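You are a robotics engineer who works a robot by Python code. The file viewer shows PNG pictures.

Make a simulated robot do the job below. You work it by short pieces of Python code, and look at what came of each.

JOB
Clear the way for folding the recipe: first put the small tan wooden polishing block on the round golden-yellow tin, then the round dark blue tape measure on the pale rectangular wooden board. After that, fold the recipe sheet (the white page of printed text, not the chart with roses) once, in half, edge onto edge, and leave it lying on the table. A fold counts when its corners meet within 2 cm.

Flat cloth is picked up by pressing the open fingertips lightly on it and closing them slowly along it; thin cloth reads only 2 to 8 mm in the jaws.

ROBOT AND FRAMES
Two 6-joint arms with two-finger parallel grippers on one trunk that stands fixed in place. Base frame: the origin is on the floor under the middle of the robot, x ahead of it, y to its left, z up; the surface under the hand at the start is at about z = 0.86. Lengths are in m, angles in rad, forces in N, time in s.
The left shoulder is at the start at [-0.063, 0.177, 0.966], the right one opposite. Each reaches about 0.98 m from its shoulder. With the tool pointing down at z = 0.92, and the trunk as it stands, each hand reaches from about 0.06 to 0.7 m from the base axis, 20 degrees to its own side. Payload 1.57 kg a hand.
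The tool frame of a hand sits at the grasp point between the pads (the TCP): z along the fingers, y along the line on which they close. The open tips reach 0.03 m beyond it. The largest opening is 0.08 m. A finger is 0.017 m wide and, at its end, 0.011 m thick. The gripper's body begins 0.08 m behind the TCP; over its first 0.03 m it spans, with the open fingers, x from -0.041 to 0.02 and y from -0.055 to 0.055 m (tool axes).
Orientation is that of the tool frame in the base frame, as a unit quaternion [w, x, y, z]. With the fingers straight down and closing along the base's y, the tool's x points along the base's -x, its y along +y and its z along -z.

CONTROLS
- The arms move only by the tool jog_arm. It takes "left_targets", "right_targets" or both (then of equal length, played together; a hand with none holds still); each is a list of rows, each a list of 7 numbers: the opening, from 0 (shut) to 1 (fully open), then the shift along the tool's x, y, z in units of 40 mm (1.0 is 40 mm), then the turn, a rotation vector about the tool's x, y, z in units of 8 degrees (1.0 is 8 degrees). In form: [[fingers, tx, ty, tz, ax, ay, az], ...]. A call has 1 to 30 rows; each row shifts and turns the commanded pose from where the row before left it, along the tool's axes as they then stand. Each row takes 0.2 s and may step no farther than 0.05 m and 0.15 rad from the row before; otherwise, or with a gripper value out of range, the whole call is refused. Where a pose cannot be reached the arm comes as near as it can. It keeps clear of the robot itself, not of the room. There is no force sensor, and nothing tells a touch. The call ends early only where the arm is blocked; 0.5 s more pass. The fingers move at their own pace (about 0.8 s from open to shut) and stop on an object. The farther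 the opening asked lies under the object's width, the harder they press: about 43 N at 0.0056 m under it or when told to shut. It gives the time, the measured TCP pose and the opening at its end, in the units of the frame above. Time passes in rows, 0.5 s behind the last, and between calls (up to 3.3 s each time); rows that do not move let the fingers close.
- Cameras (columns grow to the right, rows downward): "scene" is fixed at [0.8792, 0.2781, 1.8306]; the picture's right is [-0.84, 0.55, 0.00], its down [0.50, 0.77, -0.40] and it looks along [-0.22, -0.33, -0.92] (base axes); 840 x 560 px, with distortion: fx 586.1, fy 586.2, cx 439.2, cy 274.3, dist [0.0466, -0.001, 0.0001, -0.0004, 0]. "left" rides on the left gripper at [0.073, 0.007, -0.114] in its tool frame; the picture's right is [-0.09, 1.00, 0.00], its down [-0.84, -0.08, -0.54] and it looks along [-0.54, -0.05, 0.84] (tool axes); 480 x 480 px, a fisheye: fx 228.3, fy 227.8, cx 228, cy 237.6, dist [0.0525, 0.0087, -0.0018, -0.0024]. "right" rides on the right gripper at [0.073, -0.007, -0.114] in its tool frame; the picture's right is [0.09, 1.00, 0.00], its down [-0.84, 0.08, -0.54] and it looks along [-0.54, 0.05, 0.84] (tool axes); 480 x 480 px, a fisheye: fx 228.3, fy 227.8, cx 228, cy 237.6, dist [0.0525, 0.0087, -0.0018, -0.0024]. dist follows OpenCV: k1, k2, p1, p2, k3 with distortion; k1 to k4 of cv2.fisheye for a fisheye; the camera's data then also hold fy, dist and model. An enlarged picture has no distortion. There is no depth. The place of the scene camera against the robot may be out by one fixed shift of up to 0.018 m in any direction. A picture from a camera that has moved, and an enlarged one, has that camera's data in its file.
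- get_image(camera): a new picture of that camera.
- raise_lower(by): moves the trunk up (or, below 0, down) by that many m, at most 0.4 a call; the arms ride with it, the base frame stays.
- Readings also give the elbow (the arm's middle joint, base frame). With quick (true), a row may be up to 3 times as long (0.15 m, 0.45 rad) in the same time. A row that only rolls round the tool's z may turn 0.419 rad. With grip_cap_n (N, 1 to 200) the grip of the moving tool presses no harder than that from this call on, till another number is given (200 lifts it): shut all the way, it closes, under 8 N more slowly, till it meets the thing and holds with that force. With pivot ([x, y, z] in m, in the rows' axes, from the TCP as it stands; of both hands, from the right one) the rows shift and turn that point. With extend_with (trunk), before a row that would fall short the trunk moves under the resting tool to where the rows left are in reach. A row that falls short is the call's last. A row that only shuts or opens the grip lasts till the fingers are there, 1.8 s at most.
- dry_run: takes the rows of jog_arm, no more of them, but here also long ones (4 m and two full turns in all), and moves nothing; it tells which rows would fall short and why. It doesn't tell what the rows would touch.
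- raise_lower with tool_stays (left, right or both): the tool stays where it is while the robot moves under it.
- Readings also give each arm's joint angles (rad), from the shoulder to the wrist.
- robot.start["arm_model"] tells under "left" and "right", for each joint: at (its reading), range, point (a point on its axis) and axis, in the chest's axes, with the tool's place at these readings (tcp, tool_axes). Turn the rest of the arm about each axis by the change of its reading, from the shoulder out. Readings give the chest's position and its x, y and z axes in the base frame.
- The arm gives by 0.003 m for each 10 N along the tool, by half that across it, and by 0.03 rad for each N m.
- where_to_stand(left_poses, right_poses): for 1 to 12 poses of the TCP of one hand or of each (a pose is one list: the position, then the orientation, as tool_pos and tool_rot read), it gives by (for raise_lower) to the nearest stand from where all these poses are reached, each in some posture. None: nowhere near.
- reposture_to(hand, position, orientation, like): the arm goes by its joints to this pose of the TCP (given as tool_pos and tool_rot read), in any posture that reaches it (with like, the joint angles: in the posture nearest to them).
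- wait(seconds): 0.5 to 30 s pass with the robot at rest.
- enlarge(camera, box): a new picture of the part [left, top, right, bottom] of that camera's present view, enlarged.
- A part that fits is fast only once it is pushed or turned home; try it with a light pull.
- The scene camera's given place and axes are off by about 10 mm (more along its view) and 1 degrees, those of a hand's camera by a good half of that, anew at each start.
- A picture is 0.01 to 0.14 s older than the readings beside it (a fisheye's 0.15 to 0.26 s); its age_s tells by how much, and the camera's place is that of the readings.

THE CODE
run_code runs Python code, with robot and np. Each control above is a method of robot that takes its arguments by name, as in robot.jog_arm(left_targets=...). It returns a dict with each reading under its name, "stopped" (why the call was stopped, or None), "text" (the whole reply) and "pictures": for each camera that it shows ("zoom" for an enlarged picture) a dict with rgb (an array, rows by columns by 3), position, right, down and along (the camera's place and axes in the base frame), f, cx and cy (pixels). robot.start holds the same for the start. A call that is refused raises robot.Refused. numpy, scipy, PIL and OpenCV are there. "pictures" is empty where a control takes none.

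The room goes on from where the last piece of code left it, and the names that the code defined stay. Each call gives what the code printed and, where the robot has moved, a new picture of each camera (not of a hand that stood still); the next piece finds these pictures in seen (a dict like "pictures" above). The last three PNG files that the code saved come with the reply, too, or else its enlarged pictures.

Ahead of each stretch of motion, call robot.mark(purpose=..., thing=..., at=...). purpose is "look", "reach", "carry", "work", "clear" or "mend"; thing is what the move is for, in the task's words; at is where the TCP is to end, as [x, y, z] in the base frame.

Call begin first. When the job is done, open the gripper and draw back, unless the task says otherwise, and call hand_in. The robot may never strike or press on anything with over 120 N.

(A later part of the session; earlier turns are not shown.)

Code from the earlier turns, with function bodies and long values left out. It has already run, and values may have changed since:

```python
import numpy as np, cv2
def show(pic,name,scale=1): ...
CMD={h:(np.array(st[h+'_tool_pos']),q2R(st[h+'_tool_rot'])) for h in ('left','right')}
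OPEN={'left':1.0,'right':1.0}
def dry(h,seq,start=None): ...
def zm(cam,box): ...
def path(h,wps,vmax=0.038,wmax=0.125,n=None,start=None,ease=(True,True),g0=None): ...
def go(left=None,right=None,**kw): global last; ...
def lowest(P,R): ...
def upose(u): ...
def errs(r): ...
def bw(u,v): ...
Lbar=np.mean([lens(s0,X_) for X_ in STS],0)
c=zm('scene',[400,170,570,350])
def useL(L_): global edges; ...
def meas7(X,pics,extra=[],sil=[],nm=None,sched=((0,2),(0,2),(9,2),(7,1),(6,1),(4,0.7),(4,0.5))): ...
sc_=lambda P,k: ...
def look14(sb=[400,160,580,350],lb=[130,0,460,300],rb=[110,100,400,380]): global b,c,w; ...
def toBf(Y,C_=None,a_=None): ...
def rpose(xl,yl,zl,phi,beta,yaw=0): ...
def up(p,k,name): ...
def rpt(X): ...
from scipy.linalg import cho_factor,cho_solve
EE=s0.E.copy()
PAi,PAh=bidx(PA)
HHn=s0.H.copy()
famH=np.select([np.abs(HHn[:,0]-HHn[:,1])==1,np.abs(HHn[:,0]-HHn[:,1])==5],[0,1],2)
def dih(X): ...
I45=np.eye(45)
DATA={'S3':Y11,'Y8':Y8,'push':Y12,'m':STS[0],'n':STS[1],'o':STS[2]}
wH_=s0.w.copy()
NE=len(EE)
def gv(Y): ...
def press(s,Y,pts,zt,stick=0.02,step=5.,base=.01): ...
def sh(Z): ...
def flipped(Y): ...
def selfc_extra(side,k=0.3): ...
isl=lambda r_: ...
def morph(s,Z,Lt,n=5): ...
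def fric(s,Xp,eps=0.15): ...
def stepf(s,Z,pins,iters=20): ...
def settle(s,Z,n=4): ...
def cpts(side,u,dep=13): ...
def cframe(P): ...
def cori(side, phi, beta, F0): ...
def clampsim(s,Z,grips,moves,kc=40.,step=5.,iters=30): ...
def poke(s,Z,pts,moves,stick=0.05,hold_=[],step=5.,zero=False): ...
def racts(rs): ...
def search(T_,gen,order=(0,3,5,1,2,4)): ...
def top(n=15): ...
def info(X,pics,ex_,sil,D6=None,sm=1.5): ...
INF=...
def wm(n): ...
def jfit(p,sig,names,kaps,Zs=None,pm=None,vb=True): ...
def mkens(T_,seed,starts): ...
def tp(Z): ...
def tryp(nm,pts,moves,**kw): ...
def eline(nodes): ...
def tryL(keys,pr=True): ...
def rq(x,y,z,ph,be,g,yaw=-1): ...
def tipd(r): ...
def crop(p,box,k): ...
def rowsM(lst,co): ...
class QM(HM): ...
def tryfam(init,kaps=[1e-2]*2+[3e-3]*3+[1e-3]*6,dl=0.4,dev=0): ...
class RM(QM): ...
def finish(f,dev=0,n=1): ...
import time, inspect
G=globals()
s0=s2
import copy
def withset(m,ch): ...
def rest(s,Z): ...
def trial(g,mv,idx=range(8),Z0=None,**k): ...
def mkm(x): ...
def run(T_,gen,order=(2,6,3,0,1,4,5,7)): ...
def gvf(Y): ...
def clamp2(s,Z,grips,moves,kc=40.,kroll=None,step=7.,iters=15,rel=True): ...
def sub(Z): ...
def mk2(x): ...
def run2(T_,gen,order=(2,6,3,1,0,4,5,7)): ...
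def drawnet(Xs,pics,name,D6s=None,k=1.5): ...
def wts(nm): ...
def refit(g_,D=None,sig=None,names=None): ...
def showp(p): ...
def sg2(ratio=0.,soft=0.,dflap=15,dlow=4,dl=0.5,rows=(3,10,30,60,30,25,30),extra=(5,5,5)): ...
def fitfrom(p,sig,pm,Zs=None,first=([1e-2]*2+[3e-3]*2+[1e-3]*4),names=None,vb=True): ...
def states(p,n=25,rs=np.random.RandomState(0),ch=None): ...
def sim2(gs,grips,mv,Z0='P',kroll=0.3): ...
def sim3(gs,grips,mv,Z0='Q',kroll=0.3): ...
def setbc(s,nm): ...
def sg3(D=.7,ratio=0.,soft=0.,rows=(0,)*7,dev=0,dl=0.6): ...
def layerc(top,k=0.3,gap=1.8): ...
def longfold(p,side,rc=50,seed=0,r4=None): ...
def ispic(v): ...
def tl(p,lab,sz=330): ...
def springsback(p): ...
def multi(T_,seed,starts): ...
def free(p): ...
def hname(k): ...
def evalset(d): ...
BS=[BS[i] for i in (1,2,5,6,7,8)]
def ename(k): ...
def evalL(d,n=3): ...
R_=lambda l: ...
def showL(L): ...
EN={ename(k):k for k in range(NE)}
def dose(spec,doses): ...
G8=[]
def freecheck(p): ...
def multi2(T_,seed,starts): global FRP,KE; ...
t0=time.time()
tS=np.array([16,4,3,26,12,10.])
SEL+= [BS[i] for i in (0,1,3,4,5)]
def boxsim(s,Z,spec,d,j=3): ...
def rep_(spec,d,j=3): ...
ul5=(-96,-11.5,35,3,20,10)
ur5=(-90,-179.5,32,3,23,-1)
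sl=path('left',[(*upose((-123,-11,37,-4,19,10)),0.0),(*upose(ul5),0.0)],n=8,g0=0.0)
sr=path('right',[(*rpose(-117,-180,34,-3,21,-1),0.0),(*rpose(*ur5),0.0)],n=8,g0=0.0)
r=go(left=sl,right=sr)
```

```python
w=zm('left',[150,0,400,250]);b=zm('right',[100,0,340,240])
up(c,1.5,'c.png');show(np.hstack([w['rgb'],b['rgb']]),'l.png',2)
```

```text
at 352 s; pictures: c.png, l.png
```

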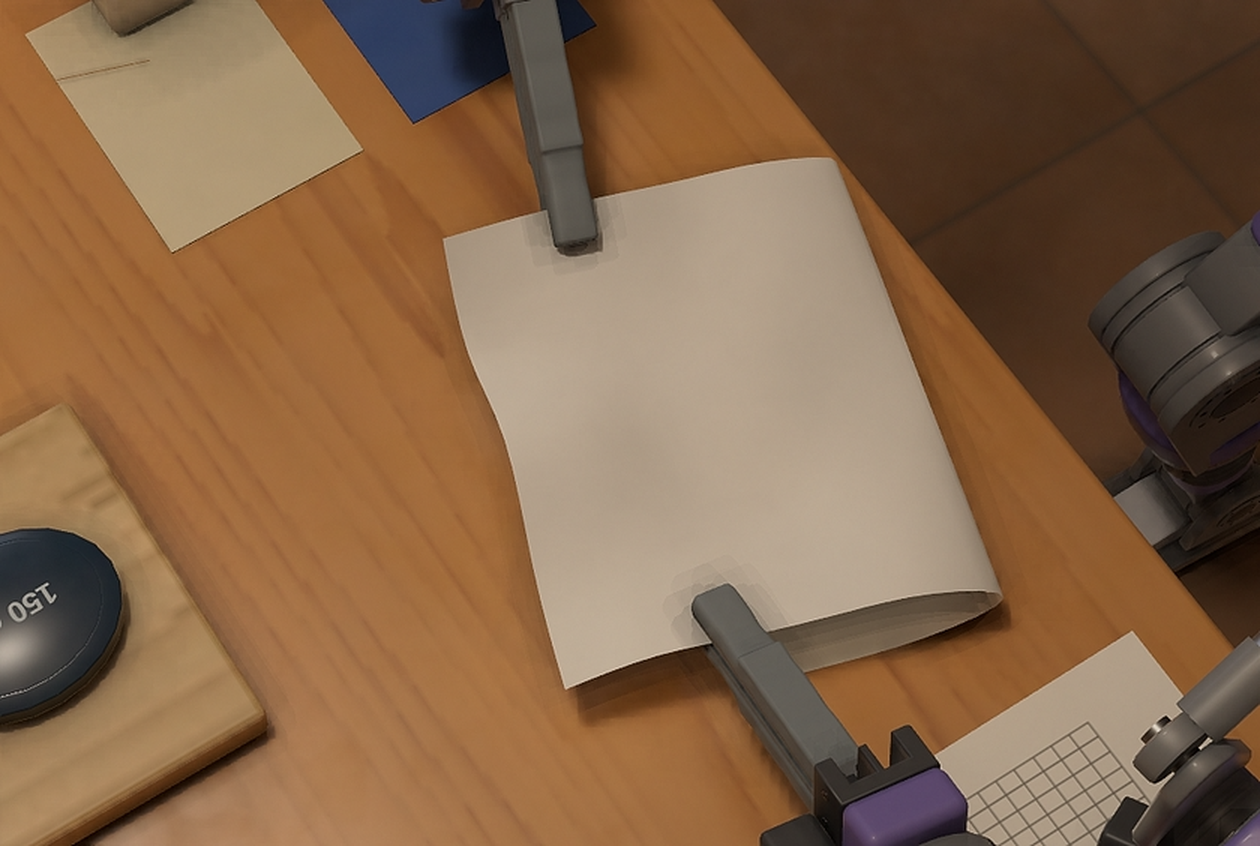

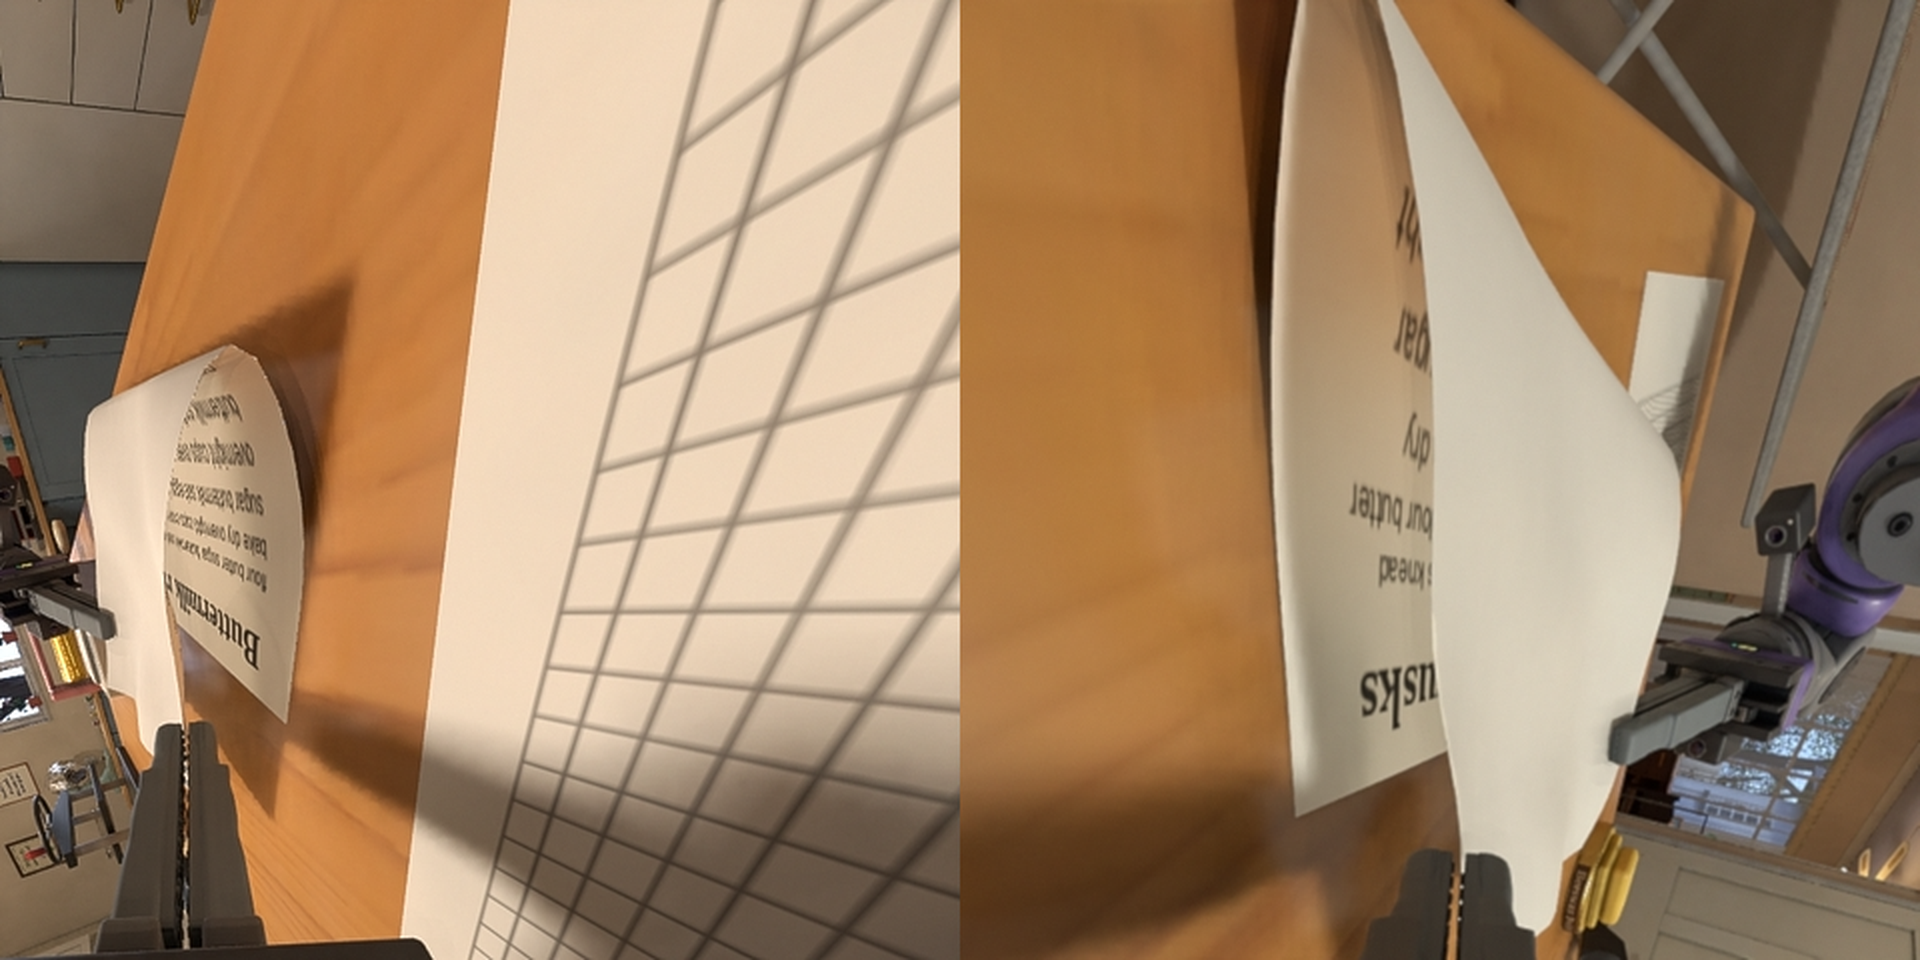

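```python
ex_=[(0,np.array([[297,210],[297,0.]]),sc_([(443,239),(566,690)],1.5),3),
(1,np.array([[0,210.]]),R_([(1296,817)]),2),
(2,np.array([[0,0.]]),sc_([(286,724)],2),1.5)]
sil=[(1,'R',R_([(1288,700),(1278,560),(1271,420),(1275,250),(1283,120),(1297,10),(1380,10),(1405,120),(1423,250),(1433,400),(1432,540),(1437,660),(1452,770),(1460,840)]),1.),
(2,'L',sc_([(296,650),(303,560),(300,480),(285,420),(258,360),(232,345),(205,372),(180,425),(166,490),(164,560),(172,630),(183,700)],2),1.),
(0,'N',sc_([(455,295),(470,355),(492,405),(510,460),(523,525),(540,600),(555,650)],1.5),1.5),
(0,'L',sc_([(610,671),(660,655),(700,646),(790,625),(860,606),(930,592),(980,591),(830,664),(900,644),(960,622)],1.5),1.5),
(0,'R',sc_([(490,225),(535,212),(620,193),(690,180),(760,164),(810,157)],1.5),1.5)]
Yg=np.zeros((9,5,3));pro=[(-112,3),(-149,1),(-186,3),(-217,24),(-185,42),(-148,42),(-111,38),(-74,38),(-38,44)]
for i,(x_,z_) in enumerate(pro):
    for j in range(5): Yg[i,j]=(x_,9-52*j*(1 if i<5 else 0.985),z_)
Yg[8,:,2]+=[0,-10,5,-10,3];Yg[5,:,2]+=[2,0,-6,-6,2]
useL(Lbar); X,D6,M=meas7(toBf(Yg.reshape(-1,3)),[c,b,w],ex_,sil,sched=((0,2),(0,2),(0,1),(0,1),(9,1),(6,1),(4,1))); useL(None); YV=rpt(X);print(D6);print(X[[10,14,15,19,20,24]],X.mean(0))
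INF['V']=info(X,[c,b,w],ex_,sil,D6);picsV_=[c,b,w]
drawnet(X,[b,w],'w.png',D6[1:])
```

```text
[17, 60] [ 5.   6.4  0.1  0.   0.   0.7  1.   3.3  0.8  0.1 16.1  0.   0.4  2. ]
[[ 1.  2.  2.  4.  1.]
 [ 1.  1.  2.  1.  1.]
 [ 5.  5.  4.  4.  3.]
 [25. 20. 14. 11. 16.]
 [44. 35. 15. 23. 30.]
 [42. 39. 19. 24. 32.]
 [43. 25. 33. 42. 42.]
 [45. 22. 49. 48. 43.]
 [38. 22. 54. 36. 60.]]
[[-105.   10.    1. -104.  -95.    2. -102. -198.    1.]
 [-142.   10.    1. -140.  -94.    2. -138. -198.    1.]
 [-178.   10.    5. -176.  -94.    4. -175. -200.    3.]
 [-211.    8.   25. -213.  -96.   14. -210. -201.   16.]
 [-180.    5.   44. -177.  -95.   15. -176. -198.   30.]
 [-144.    4.   42. -142.  -94.   19. -139. -196.   32.]
 [-107.    5.   43. -107.  -91.   33. -103. -194.   42.]
 [ -71.    4.   45.  -74.  -86.   49.  -66. -191.   43.]
 [ -34.    7.   38.  -37.  -84.   54.  -35. -180.   60.]]
 v1[7 4 7 5] v2[26 22 10  8] v3[124 141 167 142] v4[25 -5 11 20] v5[  7  31 -19 -25] v6[-29  26   1   6] v7[ 8 28  2 22] other 59
B-C [71. -3. 37.] 79.9 A-D [67. 18. 58.] 90.7
[[ 0.  -0.  -0.   0.   0.   0. ]
 [ 0.4 -1.1 -1.7 -0.   0.7  1.5]
 [ 1.4  1.1 -0.3 -0.2 -1.9  0.7]]
[[ 526.2   73.2  864.5]
 [ 465.4 -127.   862.7]
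 [ 495.    81.5  884.2]
 [ 431.5 -117.3  875.6]
 [ 523.6   68.9  903.1]
 [ 465.1 -125.4  889.6]] [541.3 -40.  882.3]
at 352 s; pictures: w.png
```

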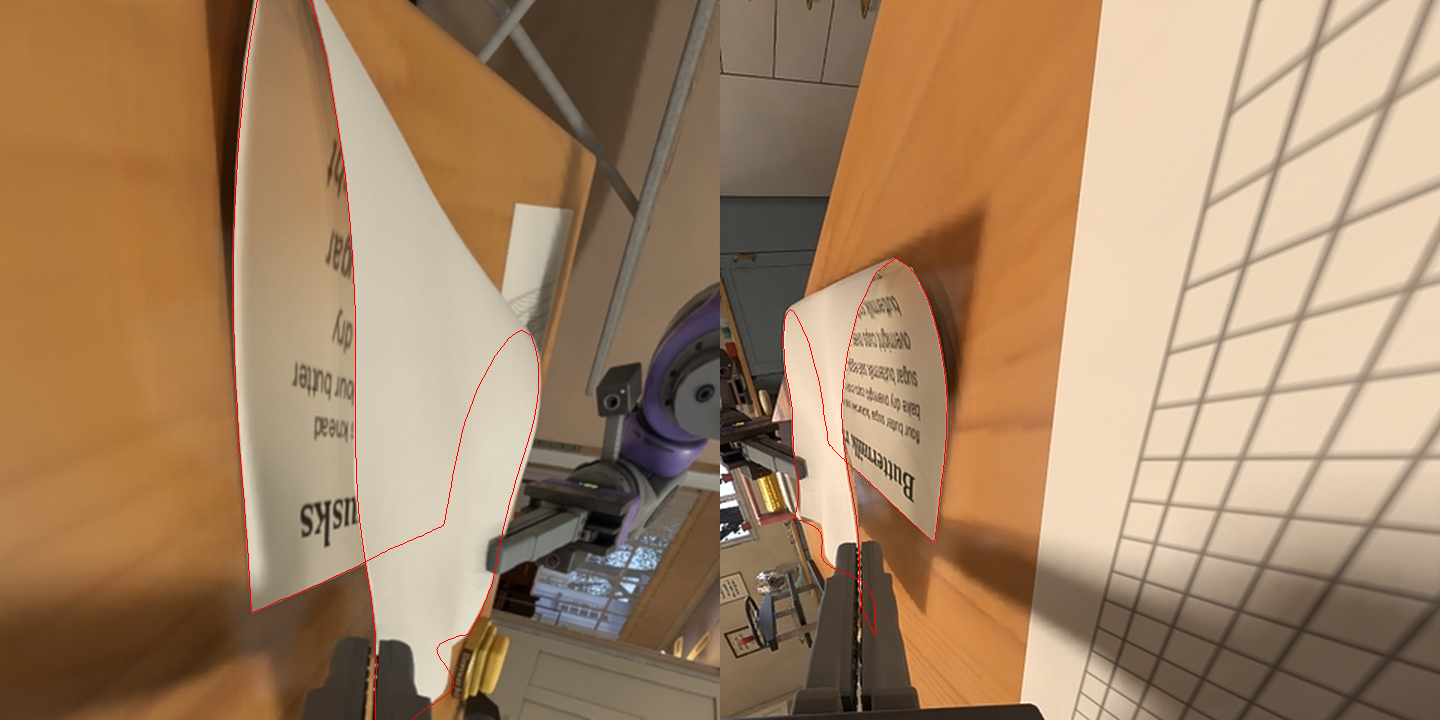

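```python
order=['sb','lf','rf','pic','sm','rm','l2','lfull','b2','r3p','l3p','s3p','e0','lf_','c2','a3','a4','b5','a5','c5','a6','zB','zL','zA','cc','rz','sz','lz','pa','pc']
ts=[tl(G[k],'%s %s'%(k,G[k].get('cam')),330) for k in order]
show(np.vstack([np.hstack(ts[i:i+6]) for i in range(0,30,6)]),'c.png')
for k in order: print(k,np.round(np.array(G[k]['position'])*1000).astype(int),end='; ')
```

```text
sb [ 879  278 1831]; lf [518 139 920]; rf [ 443 -185 1236]; pic [ 398  151 1276]; sm [ 879  278 1831]; rm [ 443 -185 1236]; l2 [573 168 964]; lfull [573 168 964]; b2 [ 553 -306  958]; r3p [ 499 -322  976]; l3p [ 473  118 1059]; s3p [ 879  278 1831]; e0 [ 473  118 1060]; lf_ [668 170 921]; c2 [ 879  278 1831]; a3 [668 170 921]; a4 [558 134 969]; b5 [ 556 -140 1048]; a5 [600 245 992]; c5 [ 879  278 1831]; a6 [600 245 992]; zB [518 139 920]; zL [518 139 920]; zA [518 139 920]; cc [ 879  278 1831]; rz [ 599  -82 1059]; sz [ 879  278 1831]; lz [518 139 920]; pa [558 179 962]; pc [ 879  278 1831];
at 352 s; pictures: c.png
```

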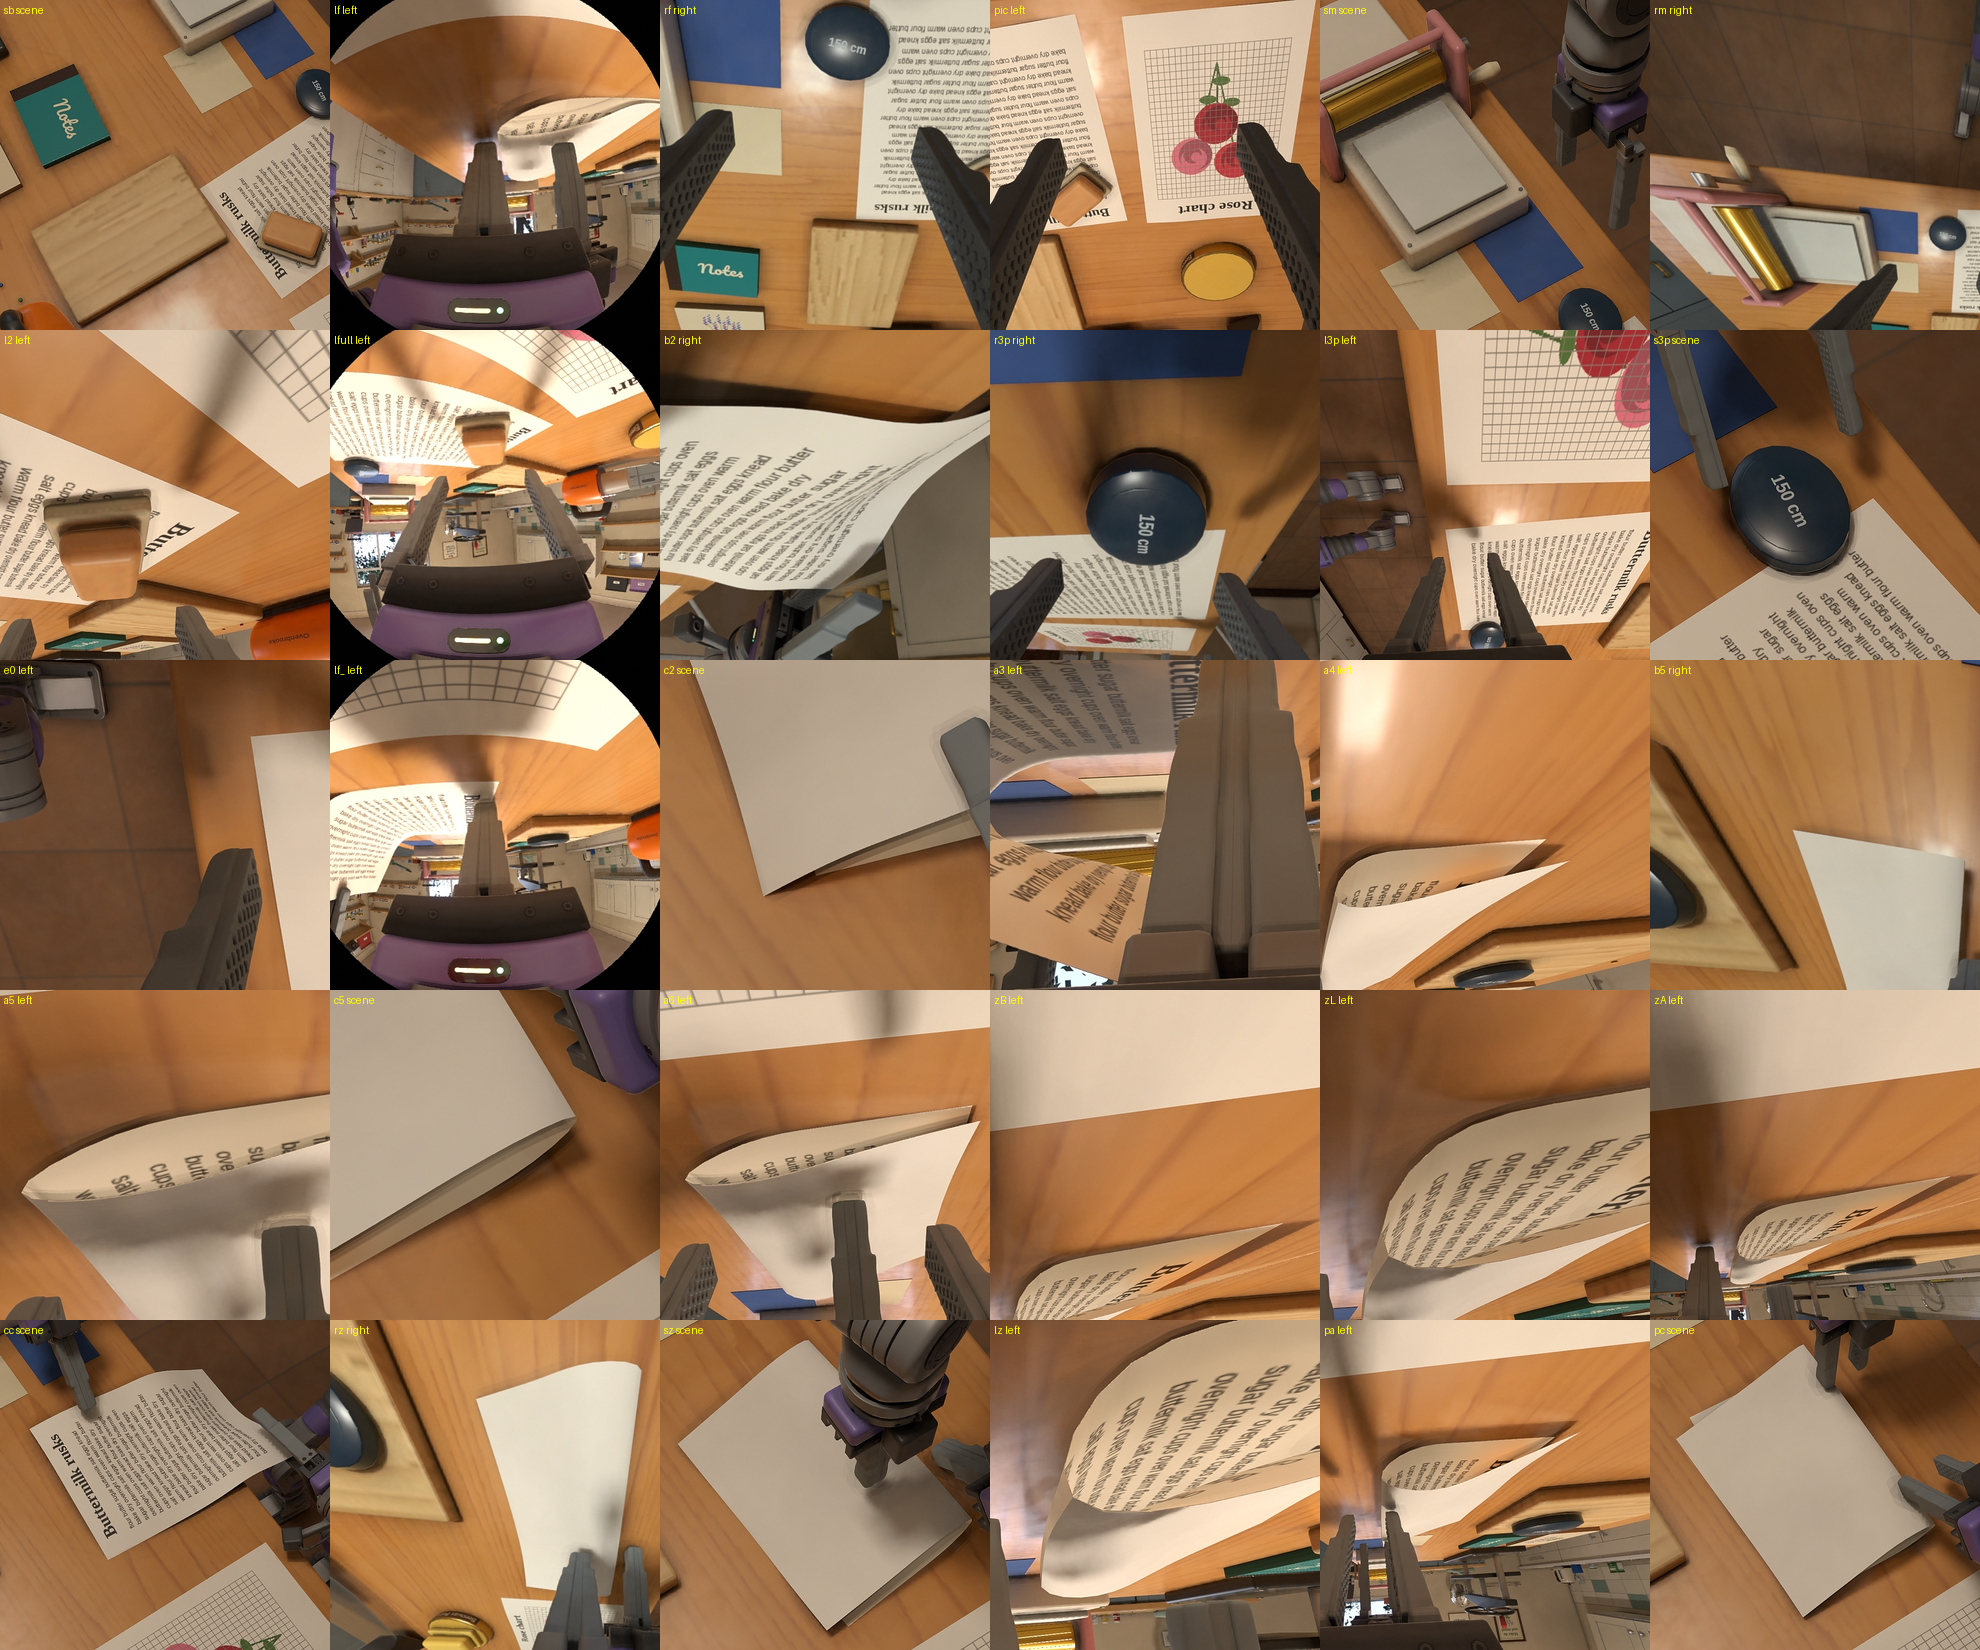

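```python
print(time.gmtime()[3:5])
DATA['U']=INF['U'][0];DATA['V']=INF['V'][0]
U0=s0.U.astype(float)
def stencil(HH):
    K=np.zeros((len(HH),45))
    cot=lambda a,b_:(a@b_)/abs(a[0]*b_[1]-a[1]*b_[0])
    for n,h in enumerate(HH):
        x=U0[h];a01=cot(x[1]-x[0],x[2]-x[0]);a02=cot(x[1]-x[0],x[3]-x[0]);a03=cot(x[0]-x[1],x[2]-x[1]);a04=cot(x[0]-x[1],x[3]-x[1])
        K[n,h]=np.array([a03+a04,a01+a02,-(a01+a03),-(a02+a04)])/np.sqrt(37.125*52.5)
    return K
KS=stencil(HHn);print(np.abs(KS@U0).max());QFam=[KS[famH==f].T@KS[famH==f] for f in range(3)]
Zt=DATA['S3b'];print(0.5*((KS@Zt)**2).sum(),(wH_*(1-np.cos(dih(Zt)[0]))).sum())
Binc=np.zeros((NE,45));Binc[np.arange(NE),EE[:,0]]=1;Binc[np.arange(NE),EE[:,1]]=-1
def cl_(side,u,dep,sy): return [(bw(*q),[.6,sy,.6]) for q in cpts(side,u,dep)]
FREEF={'S3':[],'S3b':[],'Y8':[],'push':[(0.7*I45[44]+0.3*I45[43],[.4,.1,.1])],'pr':[(I45[k],[.3,.3,3]) for k in (18,19,23,24,28,29)],
 'O':[(bw(226,8),[.1,.05,.15]),(bw(216,205),[.1,.05,.15])],'P':cl_('L',225,18,.6),'P2':cl_('L',224,18,.6),'V':cl_('L',241,18,3)+cl_('R',240,16,3),
 'K':cl_('L',203,18,10)+cl_('R',203,16,10),'Q':cl_('L',224,18,50)+cl_('R',241,17,50),'R':cl_('L',224,18,50)+cl_('R',241,17,50),'U':cl_('L',241,18,80)+cl_('R',240,16,80)}
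def floor_(nm):
    fl=np.ones(45)*1.2
    if nm in('S3','S3b','push'): fl[25:40]=3.
    if nm in('Y8','pr'): fl[25:]=3.
    return fl
def wm2(n):
    if n in INF: return INF[n][1]*(0.6 if n=='pr' else 1),INF[n][2]*(0.6 if n=='pr' else 1)
    return wm(n)
class JF:
    def __init__(s,names,D=6.,L=None,sigL=0.6,ratio=0.,ke=300.,mass='u'):
        s.names=names;s.X={n:DATA[n].copy() for n in names};s.T={n:np.zeros(NE) for n in names};s.th=np.r_[np.log(D),0,0,(Lbar if L is None else L)];s.th0=np.r_[np.log(6),0,0,Lbar];s.sig=np.r_[1,ratio+1e-4,ratio+1e-4,np.ones(NE)*sigL];s.ke=ke;s.lam=1.;s.W={n:wm2(n) for n in names}
        m=np.ones((9,5))
        if mass=='a': m[[0,-1]]*=.5;m[:,[0,-1]]*=.5
        s.m=m.ravel()/m.sum();s.sf=0.05;s.sl=0.3;s.wz=0.5;s.rew()
    def fl(s,n,X):
        a=(floor_(n)-X[:,2])/s.wz;return 0.05*np.logaddexp(0,a),0.05/s.wz/(1+np.exp(np.clip(-a,-50,50)))
    def rew(s):
        s.Cw={}
        for n in s.names:
            N=np.minimum(s.fl(n,s.X[n])[0],.15);v=np.full((45,3),s.sf**2);v[:,:2]+=(0.5*N[:,None])**2;C=np.diag(v.ravel())
            for W,sg_ in FREEF[n]: C=C+np.kron(np.outer(W,W),np.diag(np.square(sg_)))
            s.Cw[n]=np.linalg.inv(np.linalg.cholesky(C))
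    def bend(s,th,X):
        Qs=[np.exp(th[0]+a)*Q for a,Q in zip((0,th[1],th[2]),QFam)];Q=sum(Qs);return Q@X,np.kron(Q,np.eye(3)),np.c_[(Q@X).ravel(),(Qs[1]@X).ravel(),(Qs[2]@X).ravel()]
    def res(s,n,X,T,th,jac=False):
        d=Binc@X;l=np.linalg.norm(d,axis=1);u=d/l[:,None];N,dN=s.fl(n,X);Gb,Hb,Gp=s.bend(th,X);g=Gb+Binc.T@(T[:,None]*u);g[:,2]+=s.m-N;npar=len(th)-NE
        W,r0=s.W[n];r=[W@(X-DATA[n]).ravel()+r0,(l-th[npar:]-T/s.ke)/s.sl,s.Cw[n]@g.ravel(),(X-DATA[n]).ravel()/25,T/(2. if n not in'KQRU' else 60)]
        if not jac: return r
        A=(Binc[:,:,None]*u[:,None,:]).reshape(NE,135);P=(T/l)[:,None,None]*(np.eye(3)-u[:,:,None]*u[:,None,:]);P=np.concatenate([np.concatenate([P,-P],2),np.concatenate([-P,P],2)],1)
        H=Hb+np.bincount(PAh[:NE*36],P.ravel(),135*135).reshape(135,135);H[np.arange(2,135,3),np.arange(2,135,3)]+=dN
        o=np.cumsum([0]+[len(a) for a in r]);J=np.zeros((o[-1],243+len(th)));J[:o[1],:135]=W;J[o[1]:o[2],:135]=A/s.sl;J[o[1]:o[2],135:243]=-np.eye(NE)/s.ke/s.sl;J[o[1]:o[2],243+npar:]=-np.eye(NE)/s.sl
        J[o[2]:o[3],:243+npar]=s.Cw[n]@np.hstack([H,A.T,Gp]);J[o[3]:o[4],:135]=np.eye(135)/25;J[o[4]:,135:243]=np.eye(NE)/(2. if n not in'KQRU' else 60);return r,J
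    def cost(s,X,T,th): return np.array([[a@a for a in s.res(n,X[n],T[n],th)] for n in s.names]),(((th-s.th0)/s.sig)**2).sum()
    def step(s):
        Hs={};c0=(((s.th-s.th0)/s.sig)**2).sum()
        for n in s.names: r,J=s.res(n,s.X[n],s.T[n],s.th,True);r=np.concatenate(r);Hs[n]=(J.T@J,J.T@r);c0+=r@r
        for tr in range(8):
            S_=np.diag(1/s.sig**2*(1+s.lam));gs=(s.th-s.th0)/s.sig**2;F={}
            for n in s.names:
                H,g=Hs[n];Cf=cho_factor(H[:243,:243]+s.lam*np.diag(np.r_[np.ones(135)*.3,np.ones(NE)*.3]),check_finite=False);Y=cho_solve(Cf,np.c_[H[:243,243:],g[:243]],check_finite=False);F[n]=Y;S_=S_+H[243:,243:]-H[243:,:243]@Y[:,:-1];gs=gs+g[243:]-H[243:,:243]@Y[:,-1]
            dt=-np.linalg.solve(S_,gs);X={};T={}
            for n in s.names: dz=-(F[n][:,-1]+F[n][:,:-1]@dt);X[n]=s.X[n]+dz[:135].reshape(45,3);T[n]=s.T[n]+dz[135:]
            c,p_=s.cost(X,T,s.th+dt)
            if c.sum()+p_<c0: s.X,s.T,s.th=X,T,s.th+dt;s.lam=max(s.lam/3,1e-3);return c0-c.sum()-p_
            s.lam*=5
        return 0
    def run(s,sched,vb=True):
        for sf,sl,it in sched:
            s.sf,s.sl=sf,sl
            for k in range(it):
                if k%4==0: s.rew()
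                if s.step()<0.05 and k>3: break
            c,p_=s.cost(s.X,s.T,s.th);s.c=c;s.tot=c.sum()+p_
            if vb: print('sf %.3f'%sf,c.sum(0).round(0),'prior %.0f'%p_,'tot %.0f'%s.tot,'D %.1f'%np.exp(s.th[0]),np.exp(s.th[1:len(s.th)-NE]).round(2),c.sum(1).round(0))
t0=time.time();NM=['S3b','Y8','push','pr','O','P','P2','V','K','Q','R','U']
SCH=[(.1,.3,10),(.04,.2,15),(.015,.1,20),(.006,.07,25)]
j1=JF(NM);j1.run(SCH);print(time.time()-t0)
```

```text
(19, 45)
1.7763568394002505e-15
13.944918180468104 14.287157774339732
sf 0.100 [82.  5. 19.  2.  0.] prior 17 tot 127 D 0.4 [1. 1.] [ 7.  5.  6.  8.  8.  9.  7.  9. 14.  9. 15. 12.]
sf 0.040 [91.  5. 73.  4.  3.] prior 24 tot 199 D 0.2 [1. 1.] [14. 12. 12. 13. 16. 15. 13. 14. 18. 13. 18. 17.]
sf 0.015 [124.   9. 283.   6.  14.] prior 40 tot 476 D 0.1 [1. 1.] [40. 42. 42. 31. 47. 43. 42. 25. 30. 34. 19. 41.]
sf 0.006 [ 213.   34. 1018.   10.   52.] prior 61 tot 1388 D 0.1 [1. 1.] [172. 162. 213.  78. 108. 125. 126.  43.  60.  83.  36. 122.]
4.816444396972656
at 352 s; pictures: none, as the robot has not moved
```

```python
import time
print(CMD, OPEN)
import inspect
look14([390,160,580,350],[100,40,400,340],[80,30,400,350])
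```

```text
{'left': (array([0.6, 0.1, 0.9]), array([[-1. ,  0.1, -0.1],
       [ 0.1,  0.3, -0.9],
       [-0.1, -0.9, -0.3]])), 'right': (array([ 0.5, -0.2,  0.9]), array([[-0.9,  0.1,  0.3],
       [ 0.3,  0.4,  0.9],
       [-0.1,  0.9, -0.4]]))} {'left': 0.0, 'right': 0.0}
at 352 s; pictures: w.png
```

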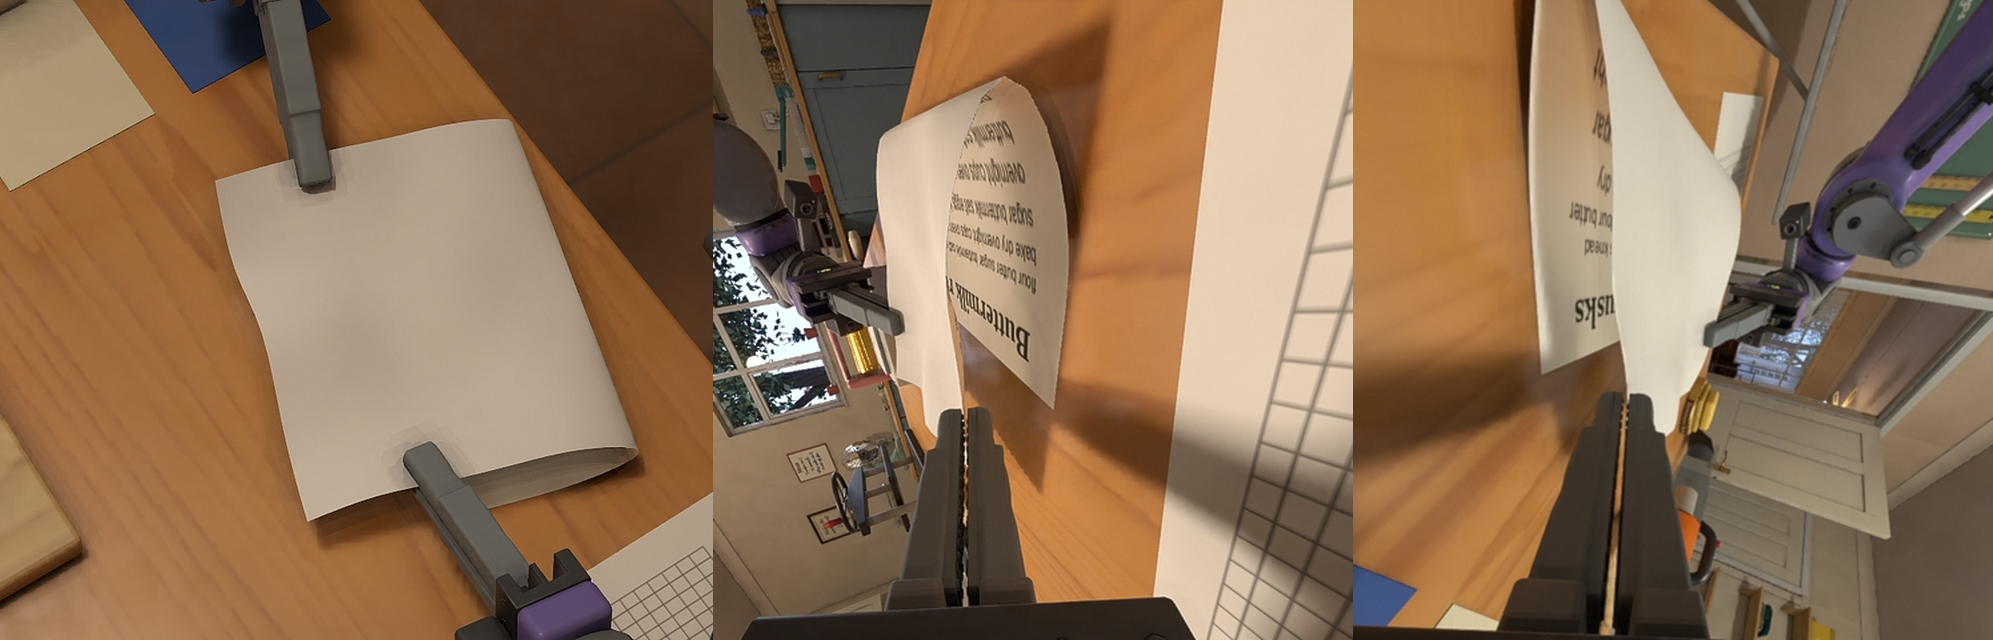

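```python
np.set_printoptions(precision=1,suppress=True,linewidth=200)
print(type(Lbar), np.shape(Lbar))
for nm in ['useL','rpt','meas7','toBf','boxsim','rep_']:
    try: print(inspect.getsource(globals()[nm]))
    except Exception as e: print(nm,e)
for nm in ['YB','Y8','YV']:
    Y=globals()[nm];print(nm,np.shape(Y));print(np.array(Y).reshape(9,5,3).transpose(2,0,1))
```

```text
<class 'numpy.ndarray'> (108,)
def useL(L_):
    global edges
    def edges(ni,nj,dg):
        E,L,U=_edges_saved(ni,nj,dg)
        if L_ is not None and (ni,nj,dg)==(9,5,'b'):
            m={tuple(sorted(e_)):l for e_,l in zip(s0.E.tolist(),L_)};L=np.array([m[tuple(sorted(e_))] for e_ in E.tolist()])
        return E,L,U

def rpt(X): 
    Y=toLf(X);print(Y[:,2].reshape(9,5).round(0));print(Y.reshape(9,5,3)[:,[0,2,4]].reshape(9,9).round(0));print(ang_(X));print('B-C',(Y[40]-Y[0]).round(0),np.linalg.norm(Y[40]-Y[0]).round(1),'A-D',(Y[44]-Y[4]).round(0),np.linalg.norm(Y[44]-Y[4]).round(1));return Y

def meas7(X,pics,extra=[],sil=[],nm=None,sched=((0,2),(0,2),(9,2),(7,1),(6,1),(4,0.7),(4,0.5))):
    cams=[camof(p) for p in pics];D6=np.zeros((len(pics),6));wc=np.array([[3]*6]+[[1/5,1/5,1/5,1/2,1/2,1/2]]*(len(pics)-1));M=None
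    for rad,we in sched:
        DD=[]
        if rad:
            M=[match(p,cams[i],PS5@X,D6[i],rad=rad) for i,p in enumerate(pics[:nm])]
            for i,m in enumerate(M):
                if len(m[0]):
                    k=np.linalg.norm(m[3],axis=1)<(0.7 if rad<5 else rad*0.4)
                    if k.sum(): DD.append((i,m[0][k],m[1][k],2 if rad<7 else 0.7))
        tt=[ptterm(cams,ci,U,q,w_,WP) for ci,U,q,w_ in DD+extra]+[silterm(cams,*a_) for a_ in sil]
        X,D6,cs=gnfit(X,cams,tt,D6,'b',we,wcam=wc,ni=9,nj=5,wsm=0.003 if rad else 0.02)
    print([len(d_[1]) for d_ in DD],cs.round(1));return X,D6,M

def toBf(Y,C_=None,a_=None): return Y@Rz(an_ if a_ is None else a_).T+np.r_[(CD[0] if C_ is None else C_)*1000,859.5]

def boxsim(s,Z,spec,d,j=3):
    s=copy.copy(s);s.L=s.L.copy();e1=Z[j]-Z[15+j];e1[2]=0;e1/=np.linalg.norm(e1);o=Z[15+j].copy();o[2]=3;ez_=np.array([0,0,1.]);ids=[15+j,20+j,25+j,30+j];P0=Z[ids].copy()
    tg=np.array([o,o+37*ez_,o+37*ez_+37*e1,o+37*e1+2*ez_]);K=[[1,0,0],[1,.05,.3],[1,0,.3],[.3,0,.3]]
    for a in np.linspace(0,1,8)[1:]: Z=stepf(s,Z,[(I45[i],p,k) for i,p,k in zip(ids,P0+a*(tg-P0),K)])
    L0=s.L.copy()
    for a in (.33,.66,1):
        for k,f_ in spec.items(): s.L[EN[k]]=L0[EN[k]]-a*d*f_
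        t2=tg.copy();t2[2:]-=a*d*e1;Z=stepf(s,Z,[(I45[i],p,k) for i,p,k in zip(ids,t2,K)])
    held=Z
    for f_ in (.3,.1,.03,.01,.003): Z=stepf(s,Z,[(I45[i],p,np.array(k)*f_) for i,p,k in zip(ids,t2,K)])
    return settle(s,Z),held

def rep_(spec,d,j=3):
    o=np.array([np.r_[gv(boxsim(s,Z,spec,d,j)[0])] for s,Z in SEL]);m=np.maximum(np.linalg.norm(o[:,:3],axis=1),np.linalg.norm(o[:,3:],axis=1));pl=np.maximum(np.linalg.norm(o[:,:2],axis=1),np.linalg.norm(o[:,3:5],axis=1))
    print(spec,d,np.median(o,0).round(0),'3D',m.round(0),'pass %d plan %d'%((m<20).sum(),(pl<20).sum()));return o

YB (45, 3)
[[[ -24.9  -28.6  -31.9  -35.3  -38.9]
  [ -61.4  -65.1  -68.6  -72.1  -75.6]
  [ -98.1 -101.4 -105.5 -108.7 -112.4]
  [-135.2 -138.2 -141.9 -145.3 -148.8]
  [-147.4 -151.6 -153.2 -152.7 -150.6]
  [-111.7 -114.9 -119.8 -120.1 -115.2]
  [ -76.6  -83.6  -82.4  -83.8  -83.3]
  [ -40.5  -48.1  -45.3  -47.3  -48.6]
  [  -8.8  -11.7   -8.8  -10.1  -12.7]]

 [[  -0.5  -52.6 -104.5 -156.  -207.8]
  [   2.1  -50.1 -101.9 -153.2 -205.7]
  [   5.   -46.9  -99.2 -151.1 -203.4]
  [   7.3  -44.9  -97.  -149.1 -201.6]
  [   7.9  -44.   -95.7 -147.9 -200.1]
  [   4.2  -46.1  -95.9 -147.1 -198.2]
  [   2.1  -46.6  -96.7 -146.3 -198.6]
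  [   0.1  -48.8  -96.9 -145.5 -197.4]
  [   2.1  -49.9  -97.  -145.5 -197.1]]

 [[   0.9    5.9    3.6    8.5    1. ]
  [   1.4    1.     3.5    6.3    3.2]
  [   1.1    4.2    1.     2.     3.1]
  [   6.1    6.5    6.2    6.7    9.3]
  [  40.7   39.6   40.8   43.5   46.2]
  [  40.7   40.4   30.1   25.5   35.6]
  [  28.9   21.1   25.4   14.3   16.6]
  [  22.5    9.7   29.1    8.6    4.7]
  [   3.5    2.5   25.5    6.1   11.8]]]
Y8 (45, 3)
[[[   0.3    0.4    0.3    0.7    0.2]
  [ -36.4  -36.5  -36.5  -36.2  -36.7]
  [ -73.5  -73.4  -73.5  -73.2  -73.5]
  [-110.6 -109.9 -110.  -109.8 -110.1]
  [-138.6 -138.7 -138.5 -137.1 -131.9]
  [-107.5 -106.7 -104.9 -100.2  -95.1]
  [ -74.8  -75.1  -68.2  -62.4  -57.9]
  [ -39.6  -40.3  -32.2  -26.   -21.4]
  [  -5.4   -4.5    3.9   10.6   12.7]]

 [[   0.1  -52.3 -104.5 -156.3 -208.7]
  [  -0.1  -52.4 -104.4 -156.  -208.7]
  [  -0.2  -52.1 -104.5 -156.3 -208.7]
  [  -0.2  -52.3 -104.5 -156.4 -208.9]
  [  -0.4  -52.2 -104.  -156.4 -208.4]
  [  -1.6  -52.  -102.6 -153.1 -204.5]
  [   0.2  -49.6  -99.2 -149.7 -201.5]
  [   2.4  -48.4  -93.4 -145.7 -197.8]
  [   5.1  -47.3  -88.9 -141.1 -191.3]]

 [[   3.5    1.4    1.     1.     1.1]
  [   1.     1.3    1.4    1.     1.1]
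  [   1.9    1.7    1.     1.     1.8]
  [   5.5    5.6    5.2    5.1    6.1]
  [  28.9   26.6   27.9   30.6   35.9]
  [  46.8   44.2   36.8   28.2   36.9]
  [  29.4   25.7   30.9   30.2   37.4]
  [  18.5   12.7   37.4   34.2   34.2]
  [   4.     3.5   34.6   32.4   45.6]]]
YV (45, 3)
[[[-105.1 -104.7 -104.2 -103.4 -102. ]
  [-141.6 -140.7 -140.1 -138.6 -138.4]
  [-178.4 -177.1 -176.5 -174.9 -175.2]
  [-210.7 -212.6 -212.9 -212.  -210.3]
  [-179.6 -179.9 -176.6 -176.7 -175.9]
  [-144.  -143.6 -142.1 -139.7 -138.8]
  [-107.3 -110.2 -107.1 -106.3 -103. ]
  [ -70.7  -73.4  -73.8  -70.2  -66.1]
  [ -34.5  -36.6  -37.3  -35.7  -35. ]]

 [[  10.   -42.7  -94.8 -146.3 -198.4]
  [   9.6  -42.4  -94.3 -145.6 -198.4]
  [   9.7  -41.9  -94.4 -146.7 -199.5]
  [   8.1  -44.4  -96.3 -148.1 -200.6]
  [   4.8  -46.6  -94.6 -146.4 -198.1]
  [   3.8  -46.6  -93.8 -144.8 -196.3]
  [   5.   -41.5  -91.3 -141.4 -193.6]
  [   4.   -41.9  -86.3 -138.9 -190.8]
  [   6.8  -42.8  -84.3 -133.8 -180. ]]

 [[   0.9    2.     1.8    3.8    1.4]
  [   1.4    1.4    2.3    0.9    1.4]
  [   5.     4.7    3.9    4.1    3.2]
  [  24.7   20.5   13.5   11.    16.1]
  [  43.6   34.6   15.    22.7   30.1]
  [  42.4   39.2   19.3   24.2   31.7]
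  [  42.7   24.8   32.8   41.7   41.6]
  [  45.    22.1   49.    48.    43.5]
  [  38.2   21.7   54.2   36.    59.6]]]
at 352 s; pictures: none, as the robot has not moved
```

```python
E=s0.E
U=np.array([[i*37.125,j*52.5] for i in range(9) for j in range(5)])
Ln=np.linalg.norm(U[E[:,0]]-U[E[:,1]],axis=1)
def showL(L):
    lon=np.full((8,5),np.nan);lat=np.full((9,4),np.nan);dia=np.full((8,4),np.nan);dd=set()
    for (a_,b_),l,l0 in zip(E,L,Ln):
        a_,b_=sorted((a_,b_));i,j=divmod(a_,5);i2,j2=divmod(b_,5)
        if j==j2: lon[i,j]=l-l0
        elif i==i2: lat[i,j]=l-l0
        else: dia[i,min(j,j2)]=l-l0;dd.add(j2-j)
    print('diag dir',dd)
    for i in range(9):
        print(i,'lat',lat[i],'| lon',lon[i] if i<8 else '','| dia',dia[i] if i<8 else '')
showL(Lbar)
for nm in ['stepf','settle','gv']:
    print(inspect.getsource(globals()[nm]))
print(type(s0));
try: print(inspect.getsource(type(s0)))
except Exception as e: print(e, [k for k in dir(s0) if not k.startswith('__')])
```

```text
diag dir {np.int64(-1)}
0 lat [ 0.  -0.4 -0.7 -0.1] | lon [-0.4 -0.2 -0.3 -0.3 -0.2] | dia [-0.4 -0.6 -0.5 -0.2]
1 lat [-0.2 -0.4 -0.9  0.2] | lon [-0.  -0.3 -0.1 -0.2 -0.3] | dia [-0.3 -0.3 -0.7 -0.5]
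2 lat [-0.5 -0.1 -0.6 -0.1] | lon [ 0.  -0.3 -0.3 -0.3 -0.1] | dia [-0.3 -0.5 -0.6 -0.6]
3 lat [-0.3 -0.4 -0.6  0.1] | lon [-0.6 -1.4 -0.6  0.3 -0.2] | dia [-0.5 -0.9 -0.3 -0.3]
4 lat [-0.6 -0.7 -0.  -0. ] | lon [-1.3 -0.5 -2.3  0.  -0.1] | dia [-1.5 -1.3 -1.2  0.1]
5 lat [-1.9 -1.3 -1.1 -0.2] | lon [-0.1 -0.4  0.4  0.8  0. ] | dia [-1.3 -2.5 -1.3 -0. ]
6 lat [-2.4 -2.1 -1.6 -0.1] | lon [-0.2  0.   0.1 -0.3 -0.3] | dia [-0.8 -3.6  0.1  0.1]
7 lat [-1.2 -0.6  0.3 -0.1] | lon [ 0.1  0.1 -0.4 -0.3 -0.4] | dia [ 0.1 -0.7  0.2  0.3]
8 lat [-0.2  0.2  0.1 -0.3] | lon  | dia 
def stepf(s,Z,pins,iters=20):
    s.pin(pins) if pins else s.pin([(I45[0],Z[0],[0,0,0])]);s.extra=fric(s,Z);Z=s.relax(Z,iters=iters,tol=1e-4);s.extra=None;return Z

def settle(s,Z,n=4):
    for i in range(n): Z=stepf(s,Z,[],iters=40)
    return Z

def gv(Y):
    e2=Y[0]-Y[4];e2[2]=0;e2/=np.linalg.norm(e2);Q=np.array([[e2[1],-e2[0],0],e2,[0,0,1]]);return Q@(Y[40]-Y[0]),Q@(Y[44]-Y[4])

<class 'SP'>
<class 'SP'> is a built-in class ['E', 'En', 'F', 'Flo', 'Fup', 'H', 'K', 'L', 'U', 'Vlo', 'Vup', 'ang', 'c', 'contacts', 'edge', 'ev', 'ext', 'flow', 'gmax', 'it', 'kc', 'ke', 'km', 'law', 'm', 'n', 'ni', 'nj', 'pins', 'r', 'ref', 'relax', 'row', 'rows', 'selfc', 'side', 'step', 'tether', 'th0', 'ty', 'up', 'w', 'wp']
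at 352 s; pictures: none, as the robot has not moved
```

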